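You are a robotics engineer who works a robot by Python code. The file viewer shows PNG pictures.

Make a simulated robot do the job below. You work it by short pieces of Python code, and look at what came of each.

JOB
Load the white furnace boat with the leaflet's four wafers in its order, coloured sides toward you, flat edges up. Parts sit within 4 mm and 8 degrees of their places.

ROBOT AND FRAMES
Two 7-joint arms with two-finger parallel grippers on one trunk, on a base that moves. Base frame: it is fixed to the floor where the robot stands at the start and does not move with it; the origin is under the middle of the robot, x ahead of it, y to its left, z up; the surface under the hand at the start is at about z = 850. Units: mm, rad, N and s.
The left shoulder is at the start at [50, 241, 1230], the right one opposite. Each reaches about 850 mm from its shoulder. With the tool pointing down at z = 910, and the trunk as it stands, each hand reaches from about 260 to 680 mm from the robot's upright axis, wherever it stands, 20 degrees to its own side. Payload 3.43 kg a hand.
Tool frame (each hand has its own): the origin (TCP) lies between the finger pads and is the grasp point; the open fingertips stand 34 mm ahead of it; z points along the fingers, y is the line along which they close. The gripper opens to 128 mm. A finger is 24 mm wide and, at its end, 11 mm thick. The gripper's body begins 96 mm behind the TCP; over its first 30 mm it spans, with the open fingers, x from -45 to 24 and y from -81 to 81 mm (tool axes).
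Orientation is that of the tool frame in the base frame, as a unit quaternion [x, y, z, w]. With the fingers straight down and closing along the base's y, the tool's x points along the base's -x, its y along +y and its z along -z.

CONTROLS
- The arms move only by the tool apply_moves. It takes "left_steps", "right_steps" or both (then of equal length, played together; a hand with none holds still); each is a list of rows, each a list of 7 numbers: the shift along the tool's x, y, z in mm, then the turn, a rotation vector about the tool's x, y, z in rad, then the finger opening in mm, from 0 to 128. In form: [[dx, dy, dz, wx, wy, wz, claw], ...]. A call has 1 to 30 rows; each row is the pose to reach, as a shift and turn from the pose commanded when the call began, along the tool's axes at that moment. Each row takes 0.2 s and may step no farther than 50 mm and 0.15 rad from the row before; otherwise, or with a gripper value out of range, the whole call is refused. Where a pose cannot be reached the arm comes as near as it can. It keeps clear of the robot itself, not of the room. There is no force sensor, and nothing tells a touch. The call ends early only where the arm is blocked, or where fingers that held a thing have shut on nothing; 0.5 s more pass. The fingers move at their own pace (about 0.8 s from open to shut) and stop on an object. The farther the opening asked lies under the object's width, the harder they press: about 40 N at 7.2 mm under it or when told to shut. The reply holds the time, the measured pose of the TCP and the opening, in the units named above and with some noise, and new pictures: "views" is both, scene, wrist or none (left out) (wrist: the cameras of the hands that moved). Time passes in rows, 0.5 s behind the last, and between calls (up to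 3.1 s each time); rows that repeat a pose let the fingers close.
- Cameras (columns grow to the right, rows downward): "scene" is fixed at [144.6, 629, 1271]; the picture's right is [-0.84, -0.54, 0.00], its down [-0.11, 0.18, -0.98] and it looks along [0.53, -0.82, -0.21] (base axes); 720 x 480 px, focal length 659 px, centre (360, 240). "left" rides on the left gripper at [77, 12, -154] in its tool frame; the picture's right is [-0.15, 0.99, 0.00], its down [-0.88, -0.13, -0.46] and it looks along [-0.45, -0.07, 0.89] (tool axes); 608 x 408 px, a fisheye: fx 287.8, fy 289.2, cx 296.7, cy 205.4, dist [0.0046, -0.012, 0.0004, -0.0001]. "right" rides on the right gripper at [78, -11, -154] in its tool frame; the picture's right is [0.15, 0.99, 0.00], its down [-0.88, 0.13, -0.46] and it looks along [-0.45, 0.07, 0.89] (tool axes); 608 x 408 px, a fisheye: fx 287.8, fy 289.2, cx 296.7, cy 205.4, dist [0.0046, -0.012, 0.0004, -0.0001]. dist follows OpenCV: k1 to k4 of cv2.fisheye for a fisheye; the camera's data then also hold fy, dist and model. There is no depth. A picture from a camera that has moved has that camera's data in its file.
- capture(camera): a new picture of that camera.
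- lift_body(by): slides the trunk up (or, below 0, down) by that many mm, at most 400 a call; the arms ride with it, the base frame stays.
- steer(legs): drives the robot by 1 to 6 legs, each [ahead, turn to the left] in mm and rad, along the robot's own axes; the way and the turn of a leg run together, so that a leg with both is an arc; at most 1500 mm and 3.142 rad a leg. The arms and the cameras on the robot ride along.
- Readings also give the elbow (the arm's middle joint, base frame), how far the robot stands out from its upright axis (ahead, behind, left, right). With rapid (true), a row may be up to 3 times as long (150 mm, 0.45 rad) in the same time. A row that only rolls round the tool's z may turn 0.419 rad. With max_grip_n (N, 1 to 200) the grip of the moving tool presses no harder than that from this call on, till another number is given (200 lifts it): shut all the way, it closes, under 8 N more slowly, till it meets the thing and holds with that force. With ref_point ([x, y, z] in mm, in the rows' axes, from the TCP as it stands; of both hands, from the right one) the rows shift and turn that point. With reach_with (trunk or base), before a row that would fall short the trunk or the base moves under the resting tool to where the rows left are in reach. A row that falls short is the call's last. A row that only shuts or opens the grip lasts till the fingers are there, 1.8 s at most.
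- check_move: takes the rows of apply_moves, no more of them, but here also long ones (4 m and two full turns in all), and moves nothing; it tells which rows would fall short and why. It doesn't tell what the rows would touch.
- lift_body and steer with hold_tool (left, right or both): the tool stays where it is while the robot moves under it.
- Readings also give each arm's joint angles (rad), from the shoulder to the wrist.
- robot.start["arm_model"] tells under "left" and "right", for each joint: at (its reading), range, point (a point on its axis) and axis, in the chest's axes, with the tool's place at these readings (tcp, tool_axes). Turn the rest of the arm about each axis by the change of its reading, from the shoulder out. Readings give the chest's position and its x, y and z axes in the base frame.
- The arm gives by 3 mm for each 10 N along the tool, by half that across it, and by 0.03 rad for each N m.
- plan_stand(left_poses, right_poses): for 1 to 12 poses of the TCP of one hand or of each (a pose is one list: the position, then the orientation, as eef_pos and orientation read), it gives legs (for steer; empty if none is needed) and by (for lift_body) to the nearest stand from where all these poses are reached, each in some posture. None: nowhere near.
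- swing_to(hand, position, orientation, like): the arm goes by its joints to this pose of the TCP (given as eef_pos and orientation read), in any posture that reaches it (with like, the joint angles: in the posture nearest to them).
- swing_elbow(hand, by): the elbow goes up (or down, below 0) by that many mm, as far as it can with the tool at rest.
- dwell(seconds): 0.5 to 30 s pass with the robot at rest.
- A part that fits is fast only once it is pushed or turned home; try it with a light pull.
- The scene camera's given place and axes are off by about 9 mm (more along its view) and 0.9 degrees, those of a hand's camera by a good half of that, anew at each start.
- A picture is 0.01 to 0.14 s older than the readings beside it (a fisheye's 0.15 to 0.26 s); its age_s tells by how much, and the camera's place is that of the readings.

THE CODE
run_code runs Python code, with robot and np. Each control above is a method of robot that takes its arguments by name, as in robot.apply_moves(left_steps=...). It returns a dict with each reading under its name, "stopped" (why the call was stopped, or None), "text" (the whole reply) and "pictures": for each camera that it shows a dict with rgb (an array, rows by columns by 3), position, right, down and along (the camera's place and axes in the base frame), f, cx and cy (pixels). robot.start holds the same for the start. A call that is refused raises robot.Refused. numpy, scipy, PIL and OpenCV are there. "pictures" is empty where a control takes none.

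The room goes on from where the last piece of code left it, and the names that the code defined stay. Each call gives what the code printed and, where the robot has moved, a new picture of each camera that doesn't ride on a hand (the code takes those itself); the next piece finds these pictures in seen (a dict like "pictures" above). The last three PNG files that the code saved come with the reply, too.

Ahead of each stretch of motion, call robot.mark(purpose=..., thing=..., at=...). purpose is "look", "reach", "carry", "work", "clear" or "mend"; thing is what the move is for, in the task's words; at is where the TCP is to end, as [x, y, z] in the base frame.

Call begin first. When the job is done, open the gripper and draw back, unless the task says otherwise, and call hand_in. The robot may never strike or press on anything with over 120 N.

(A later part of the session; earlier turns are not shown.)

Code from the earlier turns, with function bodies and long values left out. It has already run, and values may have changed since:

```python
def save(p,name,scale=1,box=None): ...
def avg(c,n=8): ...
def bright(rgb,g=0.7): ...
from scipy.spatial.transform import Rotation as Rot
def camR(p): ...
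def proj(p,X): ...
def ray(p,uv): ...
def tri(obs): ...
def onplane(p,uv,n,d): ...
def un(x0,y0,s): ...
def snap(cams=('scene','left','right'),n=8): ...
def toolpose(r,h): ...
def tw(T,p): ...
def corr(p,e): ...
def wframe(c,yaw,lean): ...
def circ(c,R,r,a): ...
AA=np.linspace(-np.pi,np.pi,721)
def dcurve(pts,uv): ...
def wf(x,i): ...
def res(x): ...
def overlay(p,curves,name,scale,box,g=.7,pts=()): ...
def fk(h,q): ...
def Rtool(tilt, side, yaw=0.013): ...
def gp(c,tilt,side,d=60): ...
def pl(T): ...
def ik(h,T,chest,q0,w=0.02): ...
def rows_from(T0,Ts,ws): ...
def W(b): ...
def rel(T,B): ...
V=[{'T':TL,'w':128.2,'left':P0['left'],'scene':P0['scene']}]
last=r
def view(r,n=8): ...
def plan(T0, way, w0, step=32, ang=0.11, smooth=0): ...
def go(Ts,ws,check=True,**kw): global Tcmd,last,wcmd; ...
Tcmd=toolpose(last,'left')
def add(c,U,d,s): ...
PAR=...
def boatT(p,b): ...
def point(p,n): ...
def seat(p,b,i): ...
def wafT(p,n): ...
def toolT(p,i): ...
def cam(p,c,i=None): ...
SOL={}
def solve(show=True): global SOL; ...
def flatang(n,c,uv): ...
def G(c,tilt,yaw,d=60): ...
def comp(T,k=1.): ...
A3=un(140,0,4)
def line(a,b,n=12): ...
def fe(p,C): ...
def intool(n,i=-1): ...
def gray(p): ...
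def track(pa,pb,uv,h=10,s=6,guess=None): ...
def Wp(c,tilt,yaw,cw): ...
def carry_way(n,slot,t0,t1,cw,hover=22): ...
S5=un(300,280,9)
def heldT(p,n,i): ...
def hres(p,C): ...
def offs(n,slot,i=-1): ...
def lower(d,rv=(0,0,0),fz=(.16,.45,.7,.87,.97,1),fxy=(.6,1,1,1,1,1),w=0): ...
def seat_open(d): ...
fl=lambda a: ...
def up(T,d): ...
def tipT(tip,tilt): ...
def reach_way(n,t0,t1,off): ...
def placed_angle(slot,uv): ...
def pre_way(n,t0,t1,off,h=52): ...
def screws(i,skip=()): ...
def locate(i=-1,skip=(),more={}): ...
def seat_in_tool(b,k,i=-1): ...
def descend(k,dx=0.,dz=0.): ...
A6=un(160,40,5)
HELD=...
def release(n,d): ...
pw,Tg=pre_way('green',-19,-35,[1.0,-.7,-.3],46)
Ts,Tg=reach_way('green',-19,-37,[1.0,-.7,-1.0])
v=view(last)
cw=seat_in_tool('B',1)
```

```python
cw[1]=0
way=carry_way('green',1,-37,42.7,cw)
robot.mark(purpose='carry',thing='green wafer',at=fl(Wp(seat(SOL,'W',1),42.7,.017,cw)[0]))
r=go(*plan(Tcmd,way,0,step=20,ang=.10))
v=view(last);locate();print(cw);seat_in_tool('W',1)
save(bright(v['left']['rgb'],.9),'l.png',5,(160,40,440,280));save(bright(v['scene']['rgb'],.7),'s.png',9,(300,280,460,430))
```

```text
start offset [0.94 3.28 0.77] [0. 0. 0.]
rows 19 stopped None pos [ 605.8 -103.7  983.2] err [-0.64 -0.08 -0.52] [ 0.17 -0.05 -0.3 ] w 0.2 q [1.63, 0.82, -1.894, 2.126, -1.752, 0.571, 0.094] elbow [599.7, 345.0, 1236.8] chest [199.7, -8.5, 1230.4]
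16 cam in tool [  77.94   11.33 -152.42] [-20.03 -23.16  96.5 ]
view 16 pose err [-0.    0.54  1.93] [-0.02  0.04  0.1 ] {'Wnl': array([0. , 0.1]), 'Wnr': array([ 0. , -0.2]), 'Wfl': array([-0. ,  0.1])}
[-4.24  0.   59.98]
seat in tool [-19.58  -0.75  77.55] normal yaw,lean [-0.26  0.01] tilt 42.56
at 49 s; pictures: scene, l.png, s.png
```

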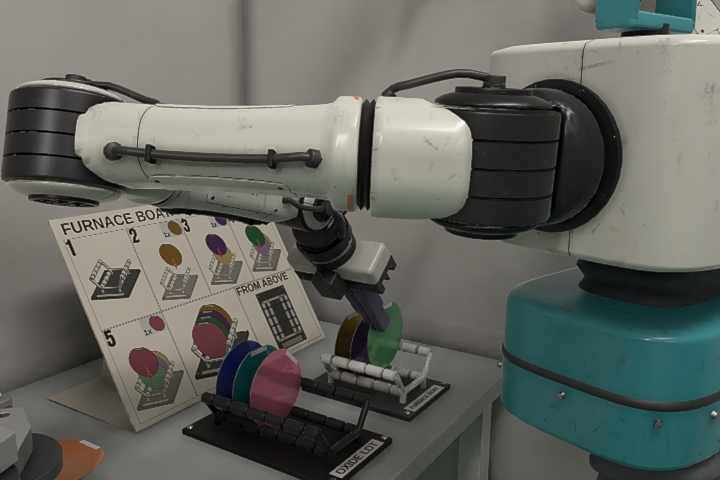

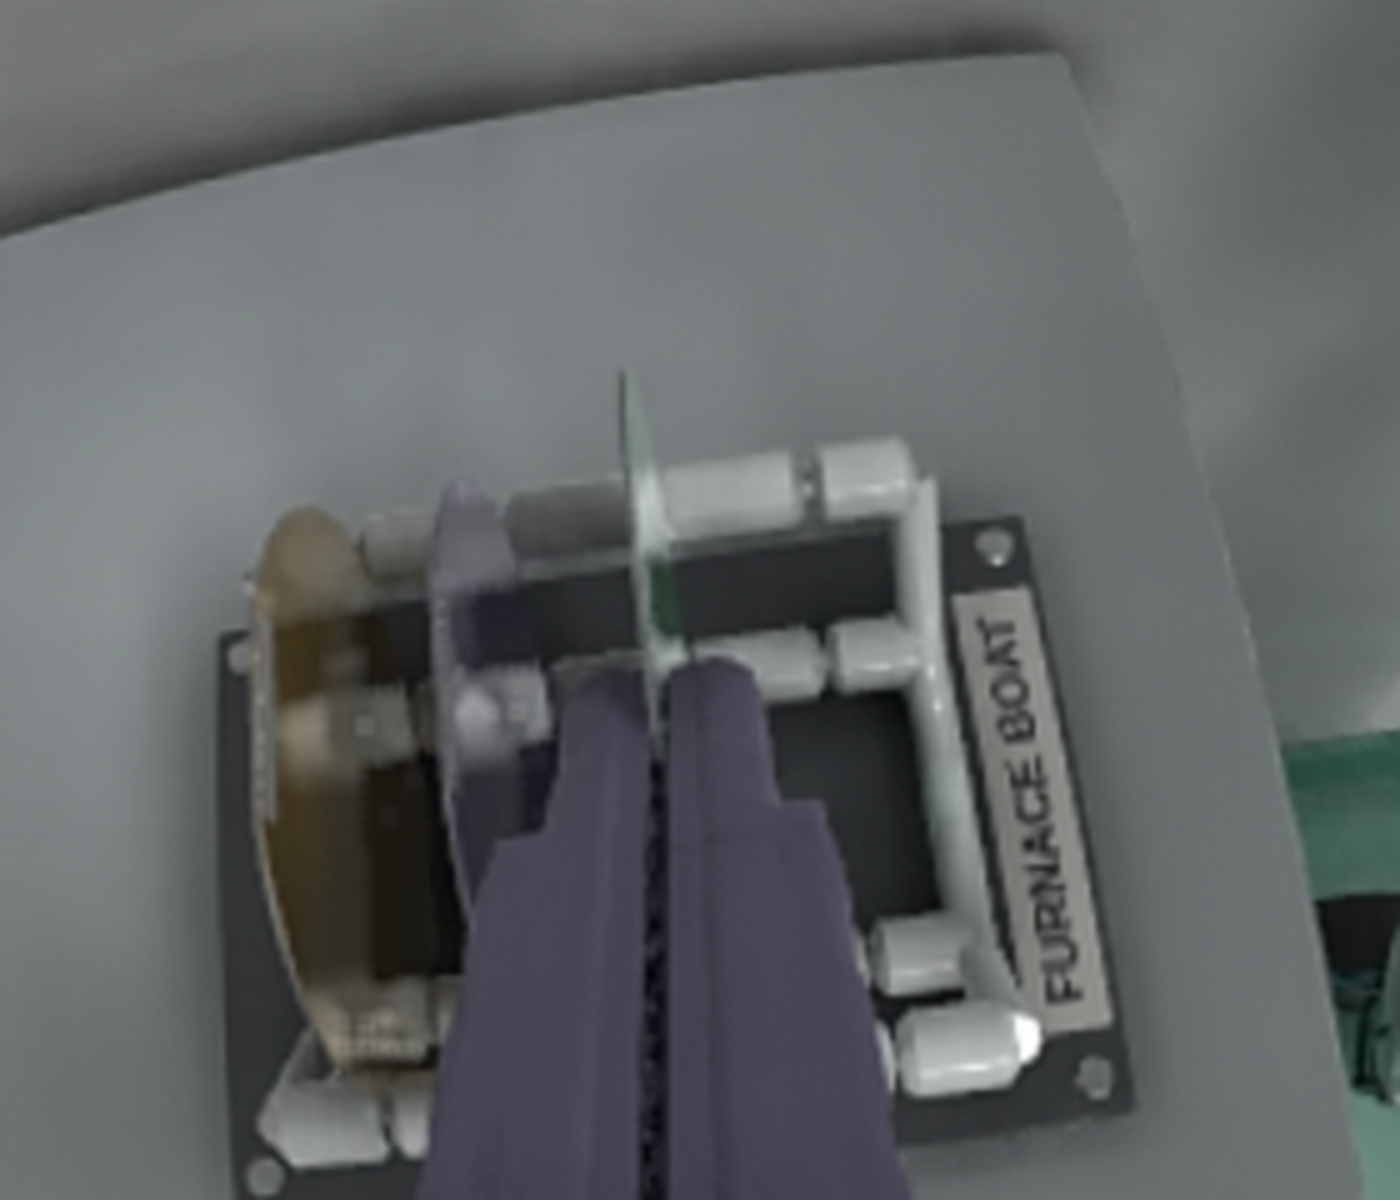

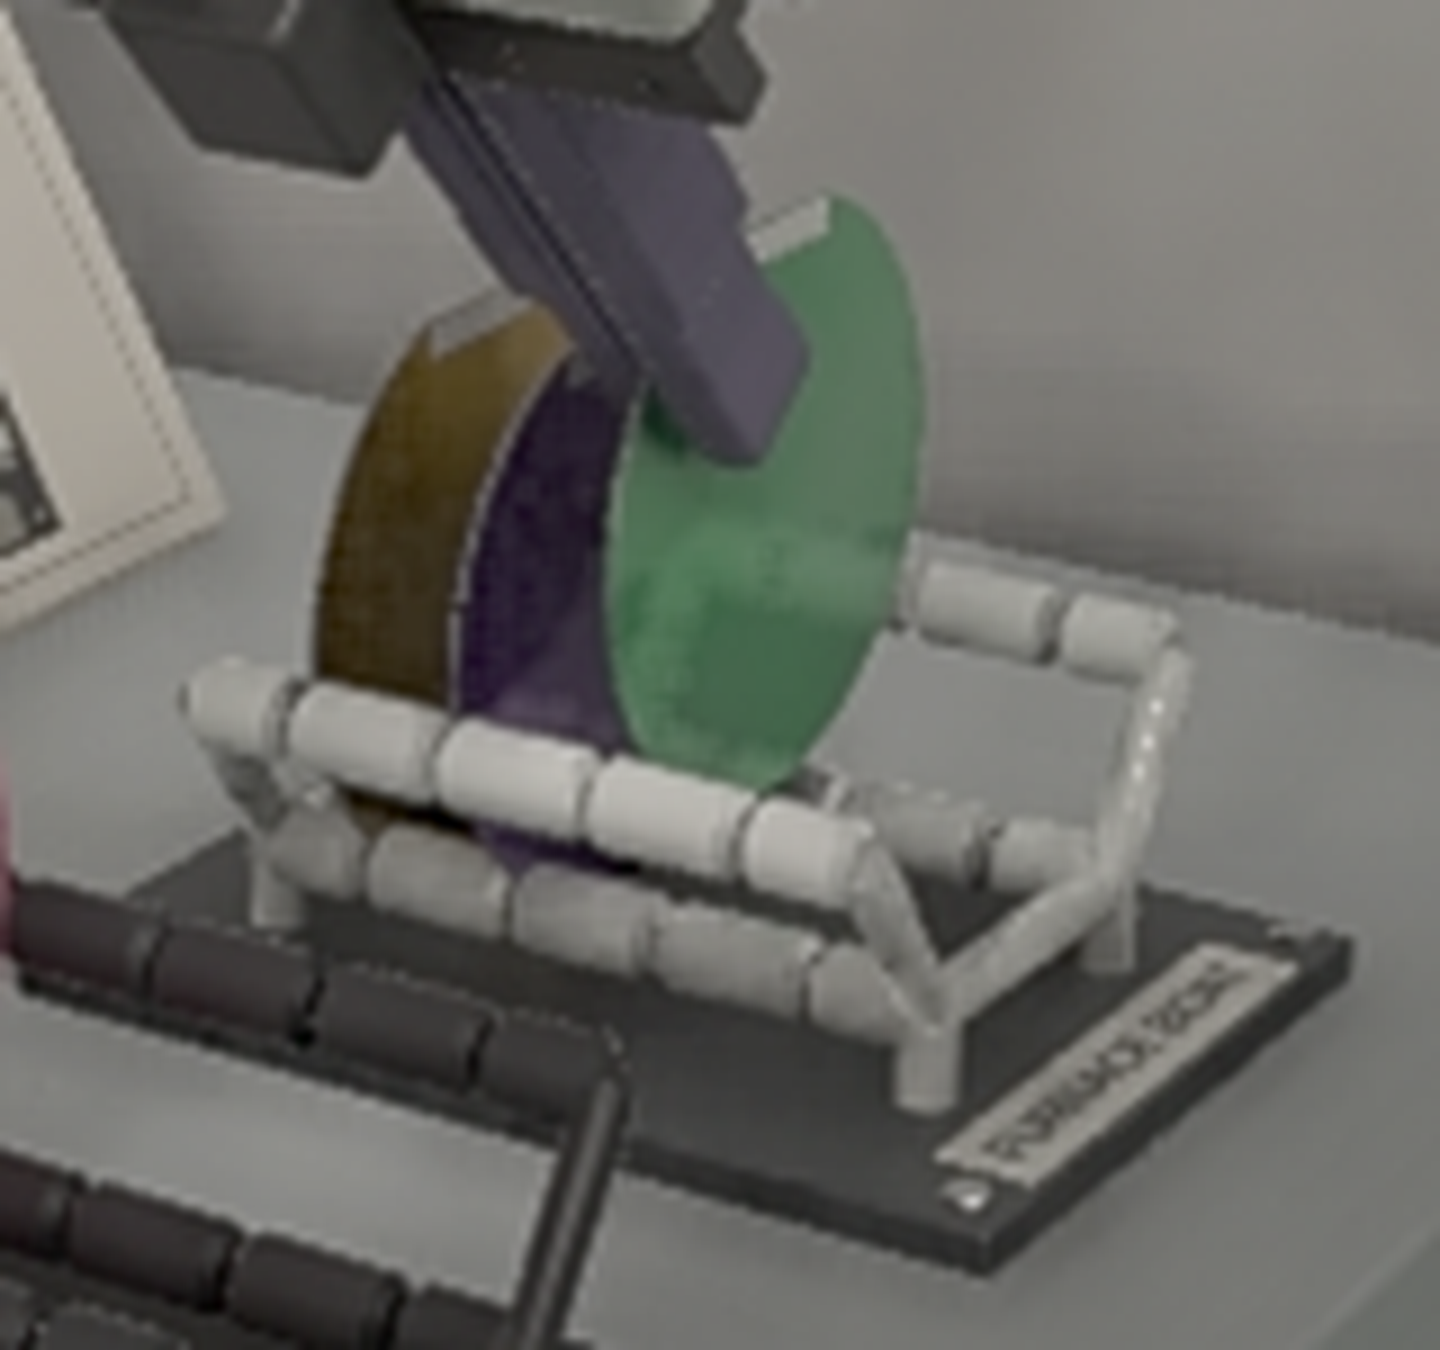

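```python
add(16,A6,dict(WUR1=(809,486),WLR1=(827,660),WLL1=(869,958),WUL1=(896,1058),WUL4=(388,1121)),.6)
PAR['hgreen']=([cw[0],0,cw[2],0,0],[1.2,.3,1.2,.004,.004])
HELD+=[('green','scene',16,np.array([S5(*a) for a in [(604,600),(613,490),(635,400),(926,390),(914,290),(875,215),(912,540),(868,675),(822,748),(618,715)]]),.3),
('green',16,16,np.array([A6(*a) for a in [(625,368),(623,420),(630,510),(641,610),(651,700),(650,470),(673,590)]]),0)]
so=solve(False);print(SOL['W'],SOL['B'],SOL['waf'],SOL['v16'],SOL['hgreen']);c,R=offs('green',1)
Rz=boatT(SOL,'W')[1];q=(onplane(cam(SOL,'scene'),[S5(828,231)],R[:,0],R[:,0]@c-.8)-c)@Rz;print(q,np.degrees(np.arctan2(q[0,1],q[0,2]))+20.3)
def placed_hand(slot,i,uv):
    c=seat(SOL,'W',slot);R=boatT(SOL,'W')[1];q=(onplane(cam(SOL,i),uv,R[:,0],R[:,0]@c-.8)-c)@R
    a=np.degrees(np.arctan2(q[:,1],q[:,2]));print('flat',slot,q[:,1:].ravel(),'mean',a.mean().round(1))
placed_hand(3,16,[A6(273,622),A6(277,820)])
overlay(cam(SOL,16),[circ(*heldT(SOL,'green',16),SOL['waf'][0],AA)]+[circ(seat(SOL,'W',k),Rz,50,AA) for k in(2,3)],'l.png',6,(190,100,400,290),pts=[point(SOL,'W'+a+str(i+1)) for a in('UL','UR','LL','LR') for i in range(4)])
```

```text
[ 578.91 -141.63    0.02] [568.03  47.52   0.01] [ 50.46 914.55] [-0.5   0.55  1.75 -0.   -0.    0.  ] [-4.35 -0.2  59.97 -0.    0.  ]
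wafer - seat [-0.97  0.71 23.27] normal yaw,lean deg [-0.4   0.06] tilt 42.544814092125314
[[ -0.95 -15.01  41.92]] 0.6004110228746953
flat 3 [-15.99  39.18  14.32  39.14] mean -1.1
at 49 s; pictures: l.png
```

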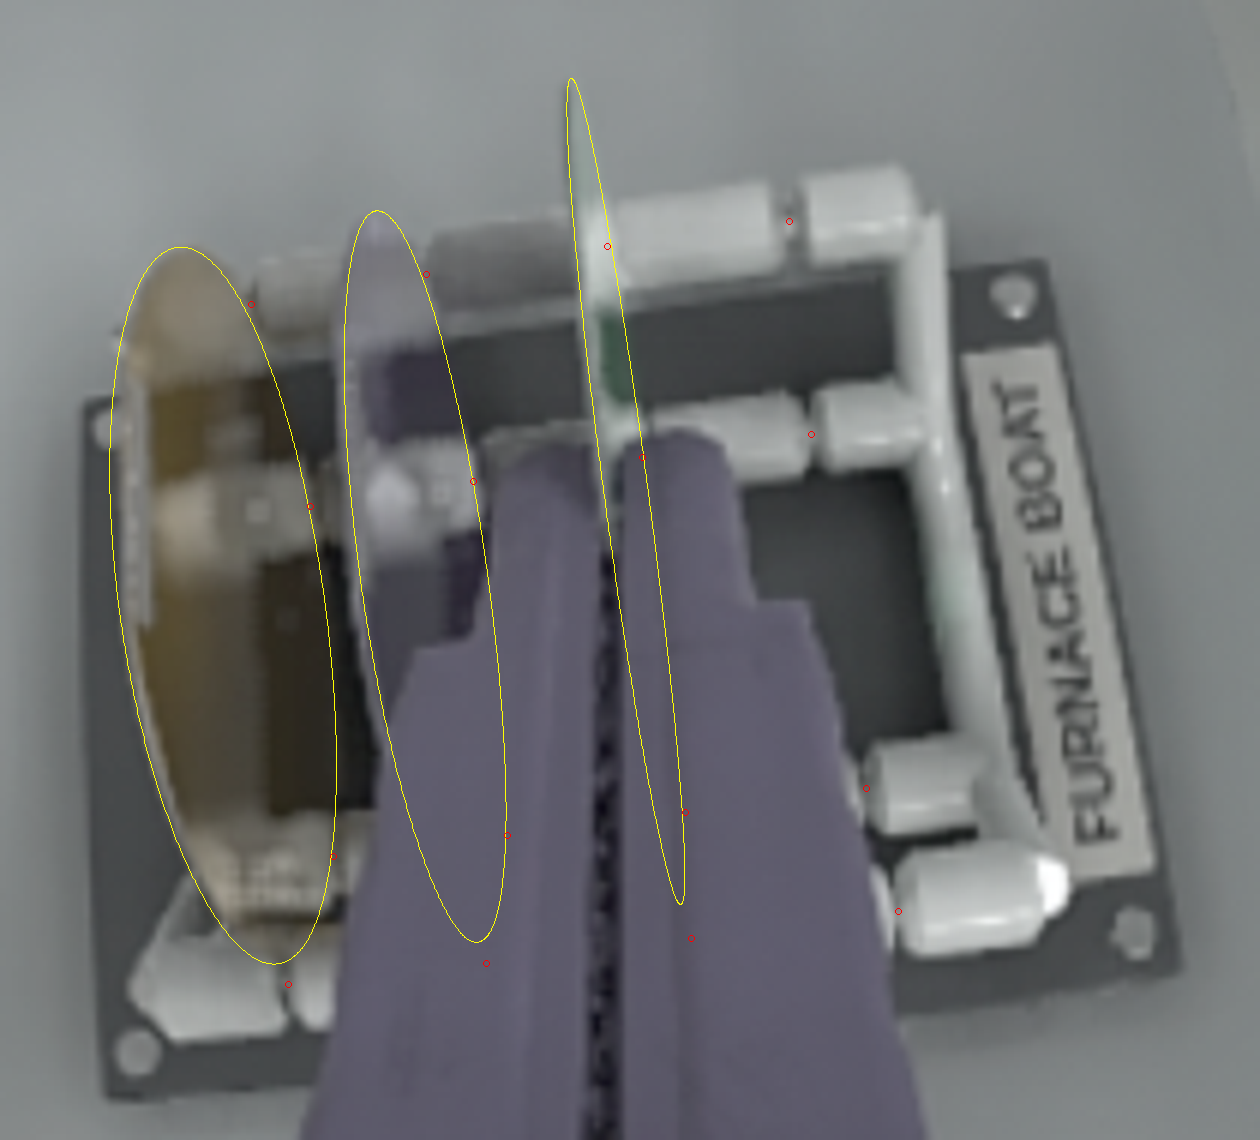

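```python
r=lower([1.1,-.5,-21.8],rv=(0,0,.25))
def after_lower(n,k):
    v=view(last);locate();offs(n,k);i=len(V)-1
    overlay(cam(SOL,i),[circ(seat(SOL,'W',k),boatT(SOL,'W')[1],50,AA)],'l.png',5,(170,60,430,300),pts=[point(SOL,'W'+a+str(j+1)) for a in('UL','UR','LL','LR') for j in range(4)])
    overlay(cam(SOL,'scene',i),[circ(seat(SOL,'W',j),boatT(SOL,'W')[1],50.4,AA) for j in range(k,4)],'s.png',8,(300,280,460,430))
after_lower('green',1)
```

```text
rows 6 stopped None pos [ 607.1 -103.4  962. ] err [-0.28  0.71  0.08] [ 0.09 -0.1  -0.01] w 0.2 q [1.576, 0.812, -1.908, 2.112, -1.838, 0.545, 0.131] elbow [597.8, 346.7, 1223.8] chest [199.8, -8.4, 1230.4]
17 cam in tool [  78.17   11.54 -153.26] [-19.97 -23.13  96.36]
view 17 pose err [-0.47  0.87  0.79] [0.06 0.11 0.08] {'Wnl': array([-0.,  0.]), 'Wnr': array([-0.1, -0.2]), 'Wfl': array([-0.2,  0.4]), 'Wfr': array([ 0.4, -0.1])}
wafer - seat [0.62 1.31 1.12] normal yaw,lean deg [ 0.15 -0.07] tilt 42.54438551868937
at 51 s; pictures: scene, l.png, s.png
```

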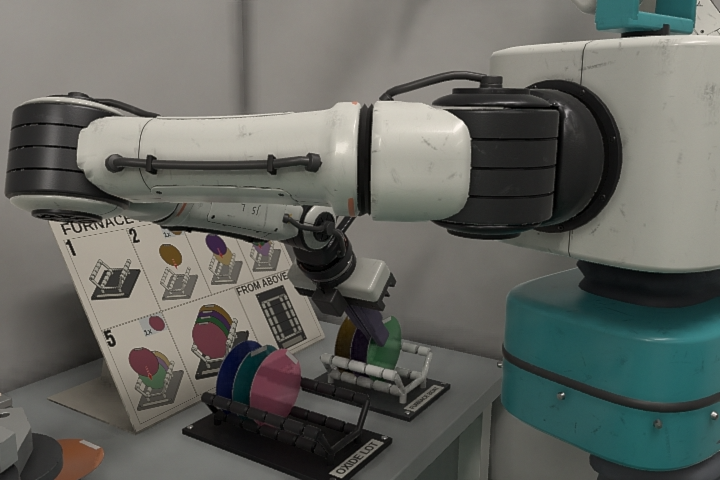

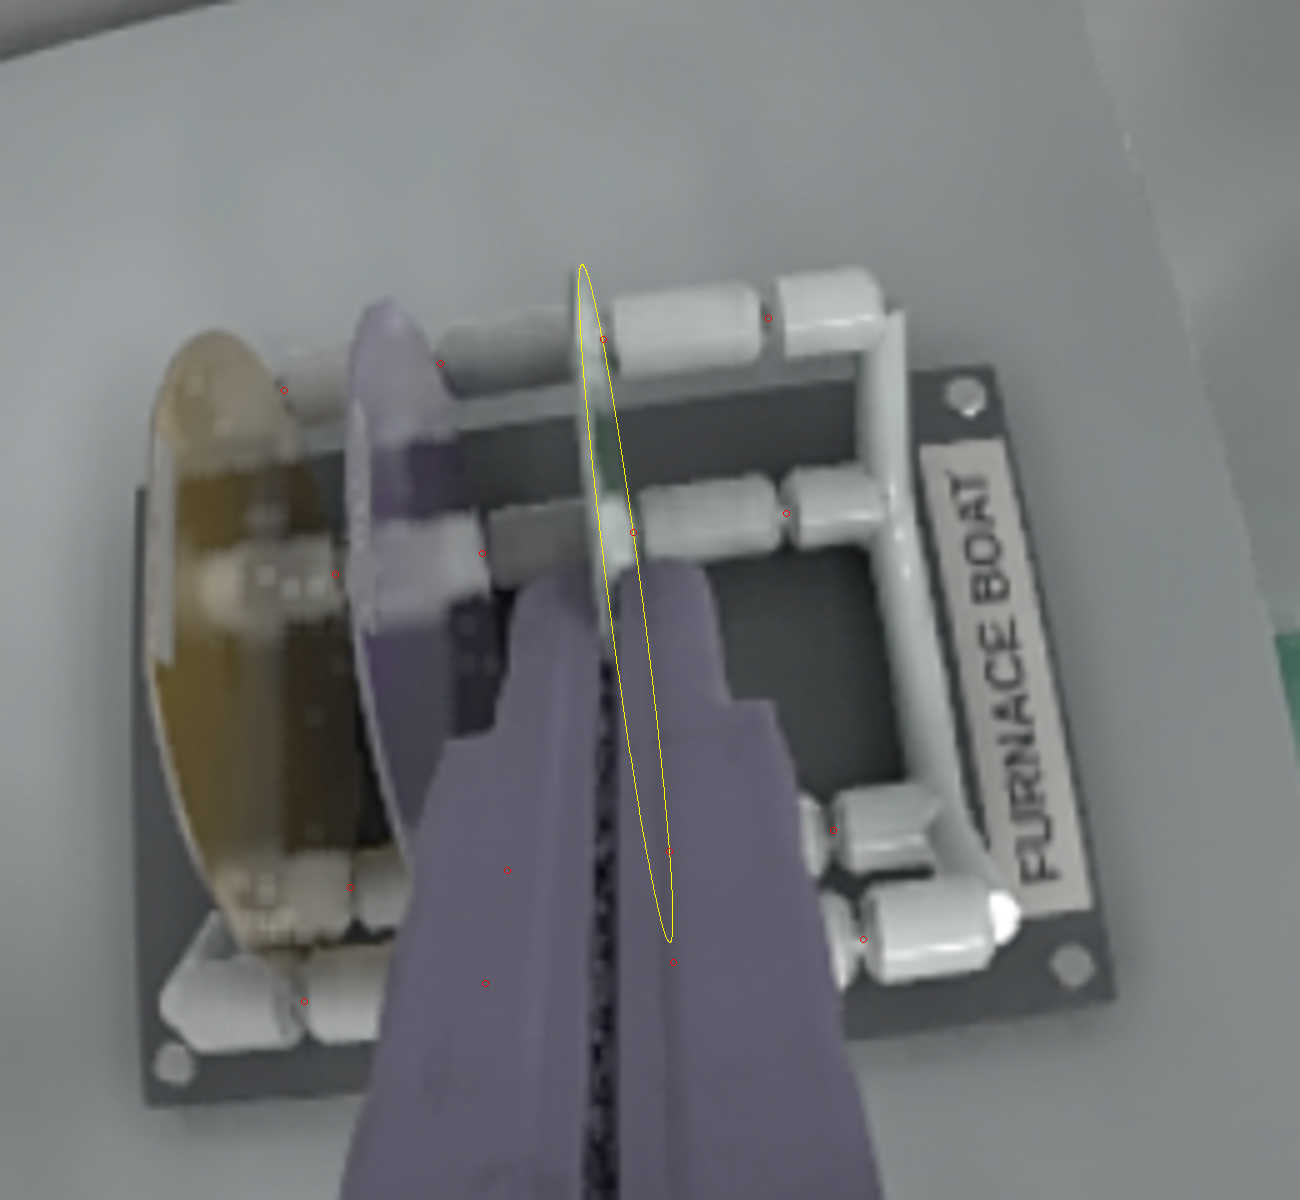

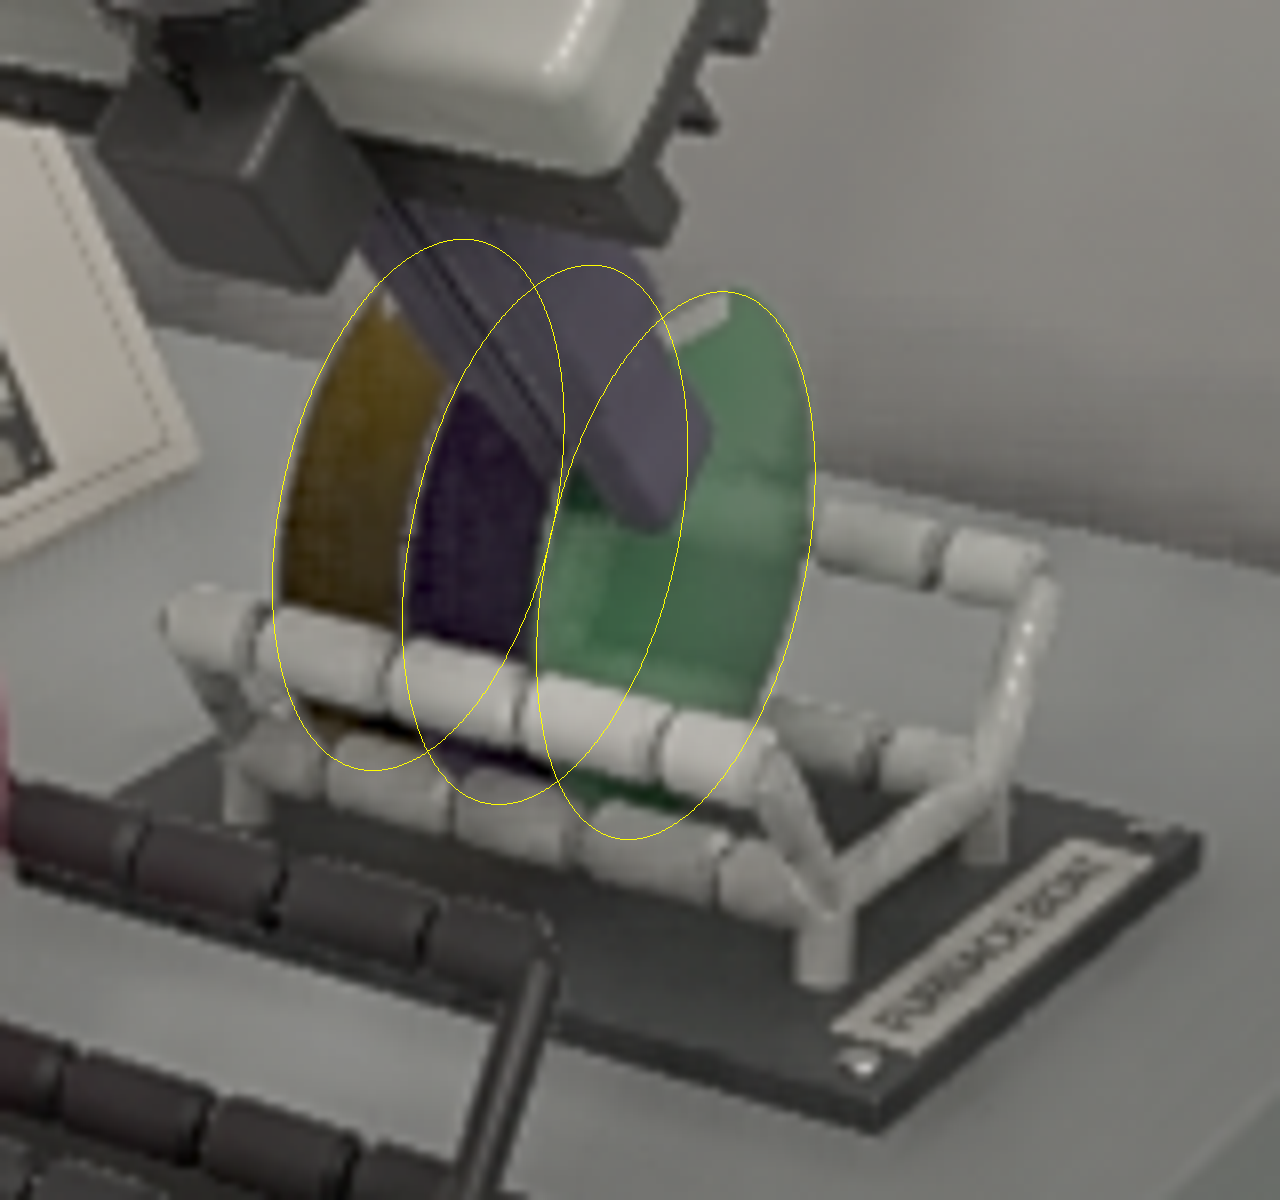

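```python
A7=un(170,60,5)
placed_hand(3,17,[A7(175,440),A7(175,666)]);placed_hand(2,17,[A7(364,402),A7(376,628)])
r=release('green',[0,16,48])
v=view(last);save(bright(v['scene']['rgb'],.7),'s.png',9,(300,280,460,430))
Ts,Tg=reach_way('pink',42.7,-22,[0.7,1.2,-.6])
print(np.array([tw(T,[0,0,34]) for T in Ts]).round())
print(robot.check_move(left_steps=rows_from(Tcmd,Ts,18))['text'])
```

```text
flat 3 [-16.17  40.62  15.16  39.67] mean -0.4
flat 2 [-12.4   48.11  16.73  46.53] mean 2.7
rows 5 stopped None pos [ 604.2  -87.4 1011.1] err [-3.18  0.71  1.18] [ 0.32 -0.02 -0.04] w 18.5 q [1.696, 0.89, -1.88, 2.18, -1.665, 0.611, 0.052] elbow [585.6, 361.7, 1249.8] chest [199.8, -8.4, 1230.9]
18 cam in tool [  77.51    8.79 -152.24] [-19.82 -23.2   96.39]
[[ 610. -105.  990.]
 [ 613.  -93. 1000.]
 [ 618.  -79. 1005.]
 [ 623.  -65. 1007.]
 [ 628.  -50. 1010.]
 [ 633.  -36. 1014.]
 [ 637.  -22. 1012.]
 [ 642.   -7. 1010.]
 [ 647.    7. 1009.]
 [ 651.   21. 1005.]
 [ 653.   35.  993.]
 [ 653.   41.  976.]
 [ 653.   41.  963.]
 [ 653.   41.  953.]
 [ 653.   41.  945.]
 [ 653.   41.  940.]
 [ 653.   41.  937.]]
every row is in reach
at 52 s; pictures: scene, s.png
```

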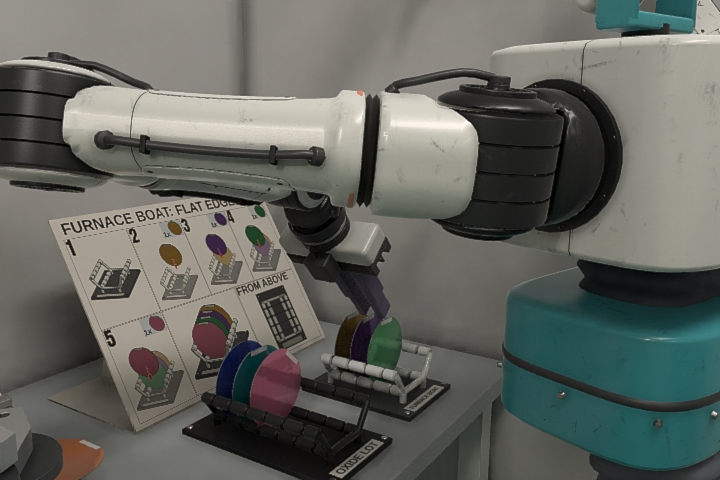

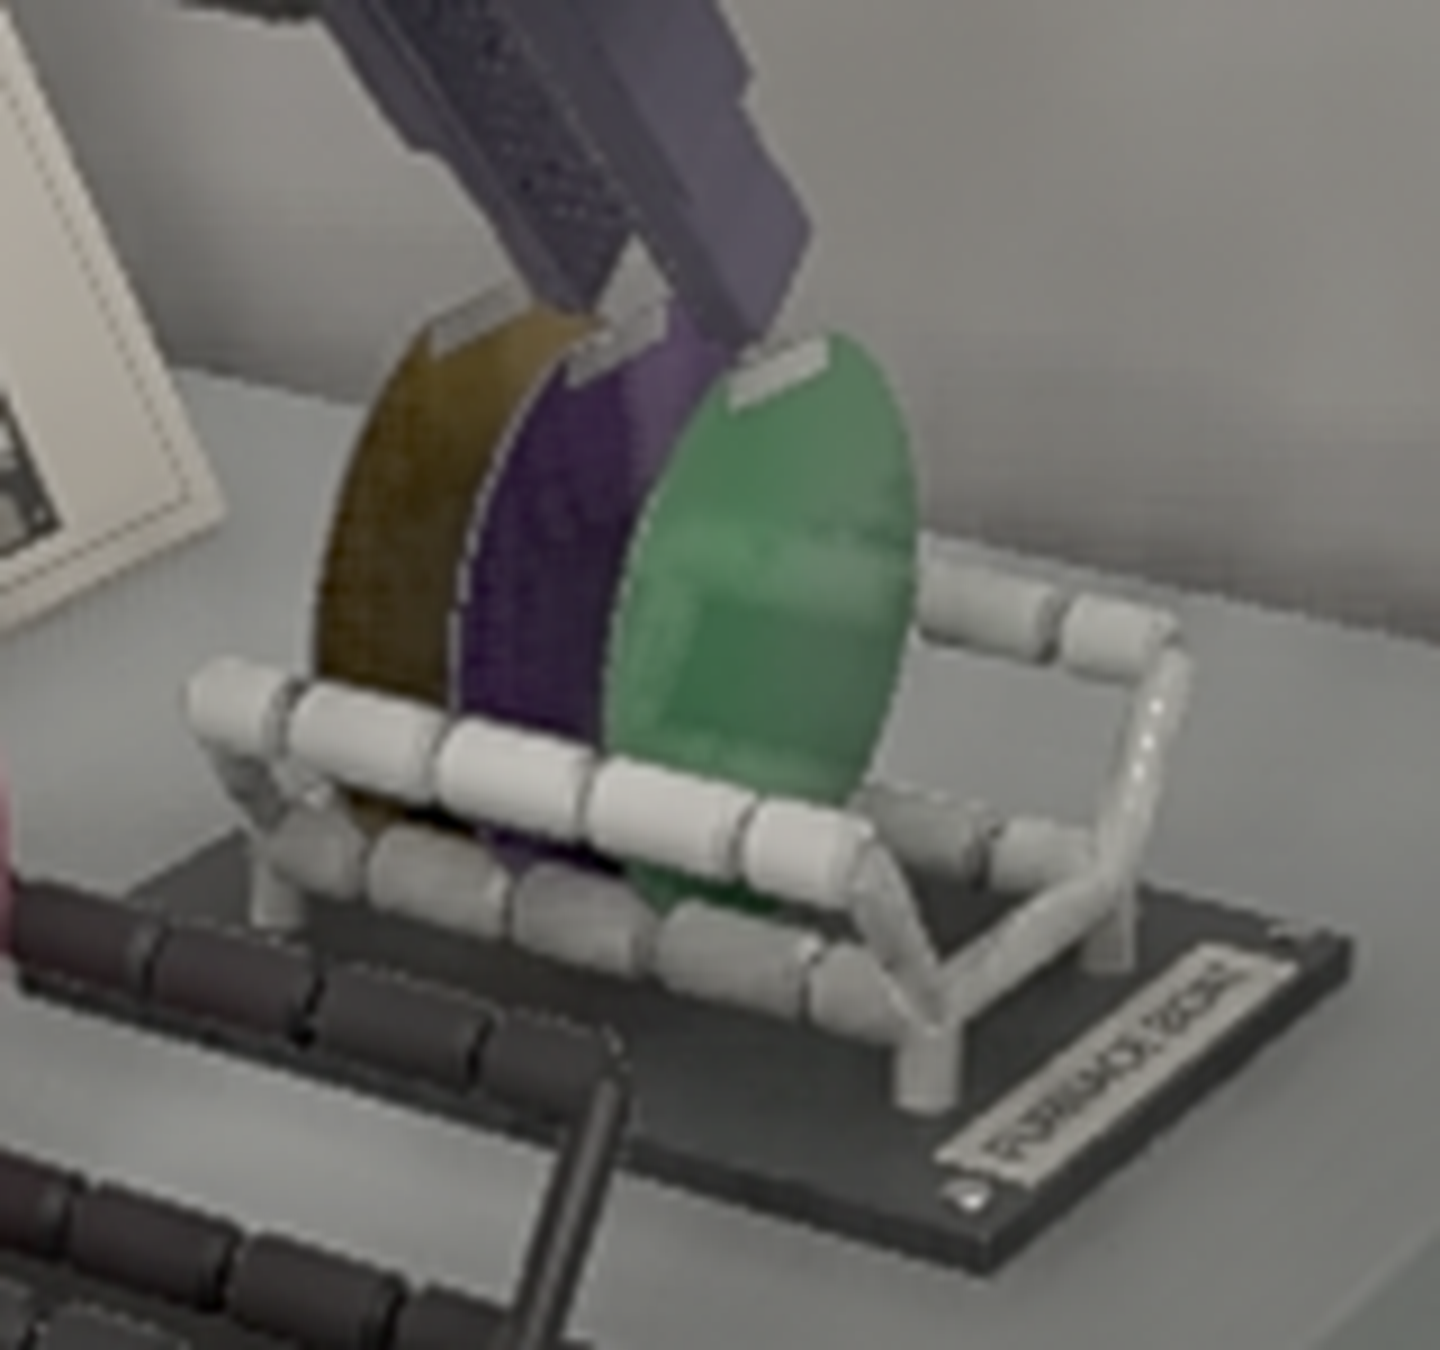

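```python
placed_angle(1,[S5(730,416),S5(828,363)])
robot.mark(purpose='reach',thing='pink wafer',at=fl(Tg[0]))
r=go(Ts,18)
v=view(last);locate();seat_in_tool('B',3);save(bright(v['left']['rgb'],.6),'l.png',4,(140,0,440,300))
```

```text
flat [ 14.35  41.78 -17.09  41.76] mean -1.6 slope -0.0
rows 17 stopped None pos [650.5  27.3 968.4] err [-2.79 -0.53 -0.25] [-0.24  0.1  -0.06] w 18.5 q [1.871, 0.365, -2.087, 1.712, -1.339, 1.524, -0.035] elbow [620.9, 214.9, 1307.1] chest [199.8, -8.4, 1230.5]
19 cam in tool [  77.37   10.41 -152.97] [-20.26 -23.22  96.35]
view 19 pose err [0.02 0.12 0.82] [-0.17 -0.1   0.03] {'Bnl': array([ 0.1, -0.4]), 'Bnr': array([0.1, 0.3]), 'Bfr': array([-0.2,  0. ])}
seat in tool [ 0.33 -2.06 58.67] normal yaw,lean [-0.03 -0.01] tilt -21.59
at 56 s; pictures: scene, l.png
```

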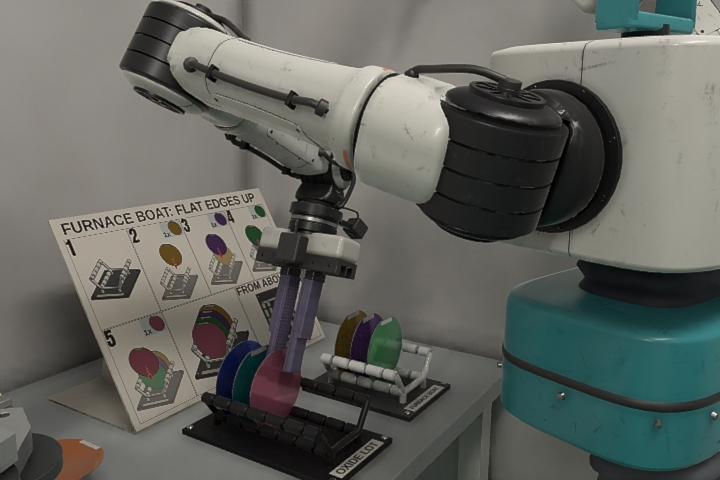

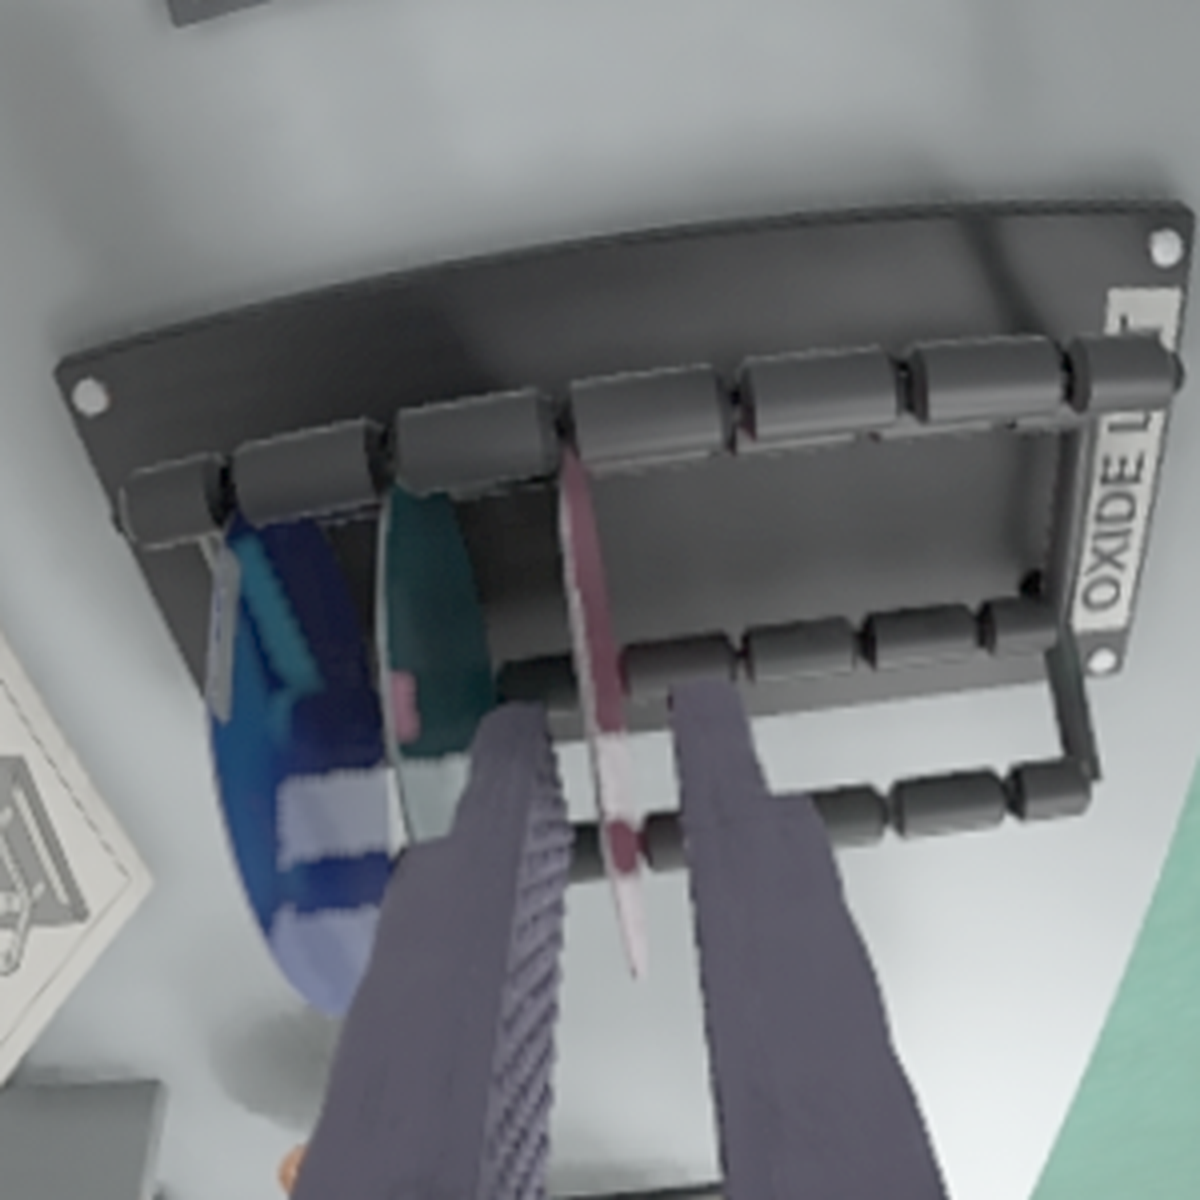

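```python
T=up(Tcmd,[1.7,0,0])
r=go([T,T],[18,0])
v=view(last);locate();cw=seat_in_tool('B',3);save(bright(v['left']['rgb'],.6),'l.png',4,(140,0,440,300))
```

```text
rows 2 stopped None pos [652.3  28.2 968.9] err [-2.69  0.37  0.25] [-0.24  0.1  -0.06] w 0.0 q [1.871, 0.363, -2.087, 1.707, -1.339, 1.524, -0.04] elbow [620.9, 214.9, 1307.1] chest [199.8, -8.4, 1230.5]
20 cam in tool [  77.29   10.01 -152.4 ] [-20.2  -23.23  96.29]
view 20 pose err [-0.15 -1.08 -0.45] [-0.26 -0.07  0.04] {'Bnl': array([ 0.1, -0.4]), 'Bnr': array([0. , 0.3]), 'Bfr': array([-0.1, -0. ])}
seat in tool [-0.34 -0.45 58.07] normal yaw,lean [-0.02 -0.03] tilt -21.51
at 58 s; pictures: scene, l.png
```

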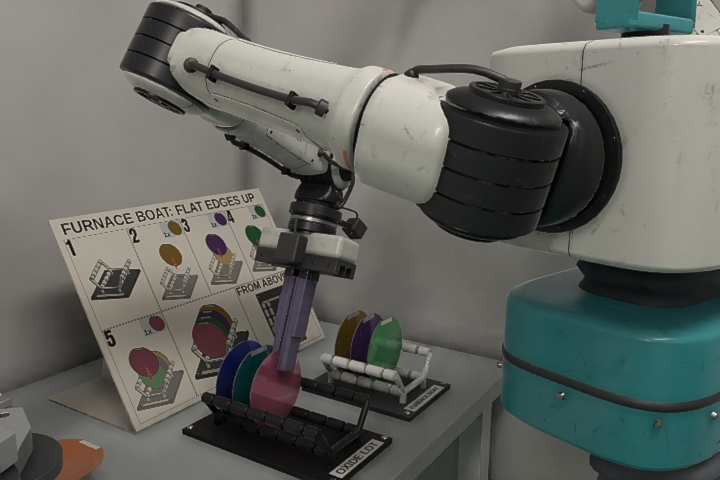

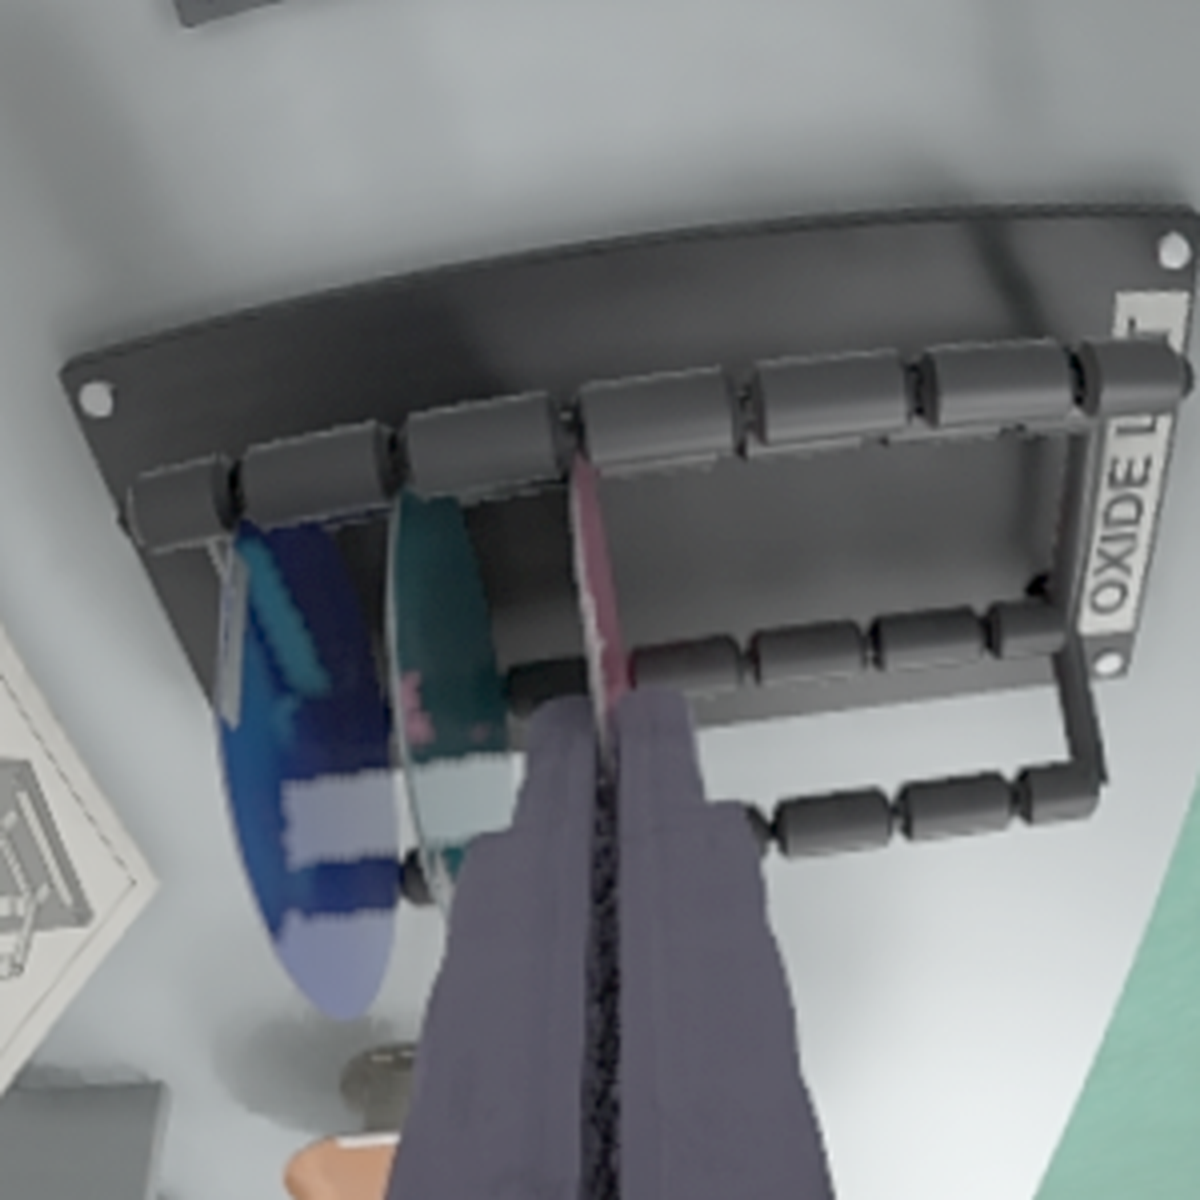

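```python
cw[1]=0
a=seat(SOL,'B',3);b=seat(SOL,'W',0);yaw=SOL['B'][2];Rz=Rot.from_euler('z',yaw).as_matrix();d=Rz.T@(b-a);t0,t1=-22,23.4
dp=Tcmd[0]-Wp(a,t0,yaw,cw)[0];print(dp)
way=[(up(Wp(a+Rz@[fx*d[0],fy*d[1],z],t0+(t1-t0)*ft,yaw+.002*ft,cw),k*dp+(1-k)*np.array([.4,-.5,0])),0) for fx,fy,z,ft,k in [(0,0,20,0,1),(0,0,42,.05,1),(.15,.04,62,.15,.9),(.5,.2,76,.35,.7),(.85,.42,80,.58,.5),(1,.65,78,.78,.3),(1,.88,68,.94,.1),(1,1,46,1,0),(1,1,22,1,0)]]
robot.mark(purpose='carry',thing='pink wafer',at=fl(Wp(b,t1,.017,cw)[0]))
r=go(*plan(Tcmd,way,0,step=20,ang=.10))
v=view(last);locate();print(cw);seat_in_tool('W',0)
save(bright(v['left']['rgb'],.9),'l.png',5,(140,40,420,280));save(bright(v['scene']['rgb'],.7),'s.png',9,(300,280,460,430))
```

```text
[2.4  1.17 0.39]
rows 16 stopped None pos [ 575.3 -117.9  990.8] err [-3.63  1.49  0.82] [ 0.06  0.02 -0.03] w 0.0 q [1.808, 0.527, -1.904, 2.068, -1.607, 0.897, 0.293] elbow [617.3, 260.6, 1288.6] chest [199.8, -8.4, 1230.3]
21 cam in tool [  77.27   10.83 -153.55] [-20.04 -23.33  96.51]
view 21 pose err [ 1.58 -0.27 -1.38] [ 0.5  -0.02 -0.08] {'Wnl': array([0.1, 0.1]), 'Wnr': array([-0.4, -0.2]), 'Wfl': array([-0.1, -1.5]), 'Wfr': array([1. , 3.9]), 'Bnr': array([0.1, 0.1]), 'Bfr': array([-0.7,  0.1])}
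[-0.34  0.   58.07]
seat in tool [-7.41 -1.68 78.12] normal yaw,lean [-0.09  0.01] tilt 22.84
at 61 s; pictures: scene, l.png, s.png
```

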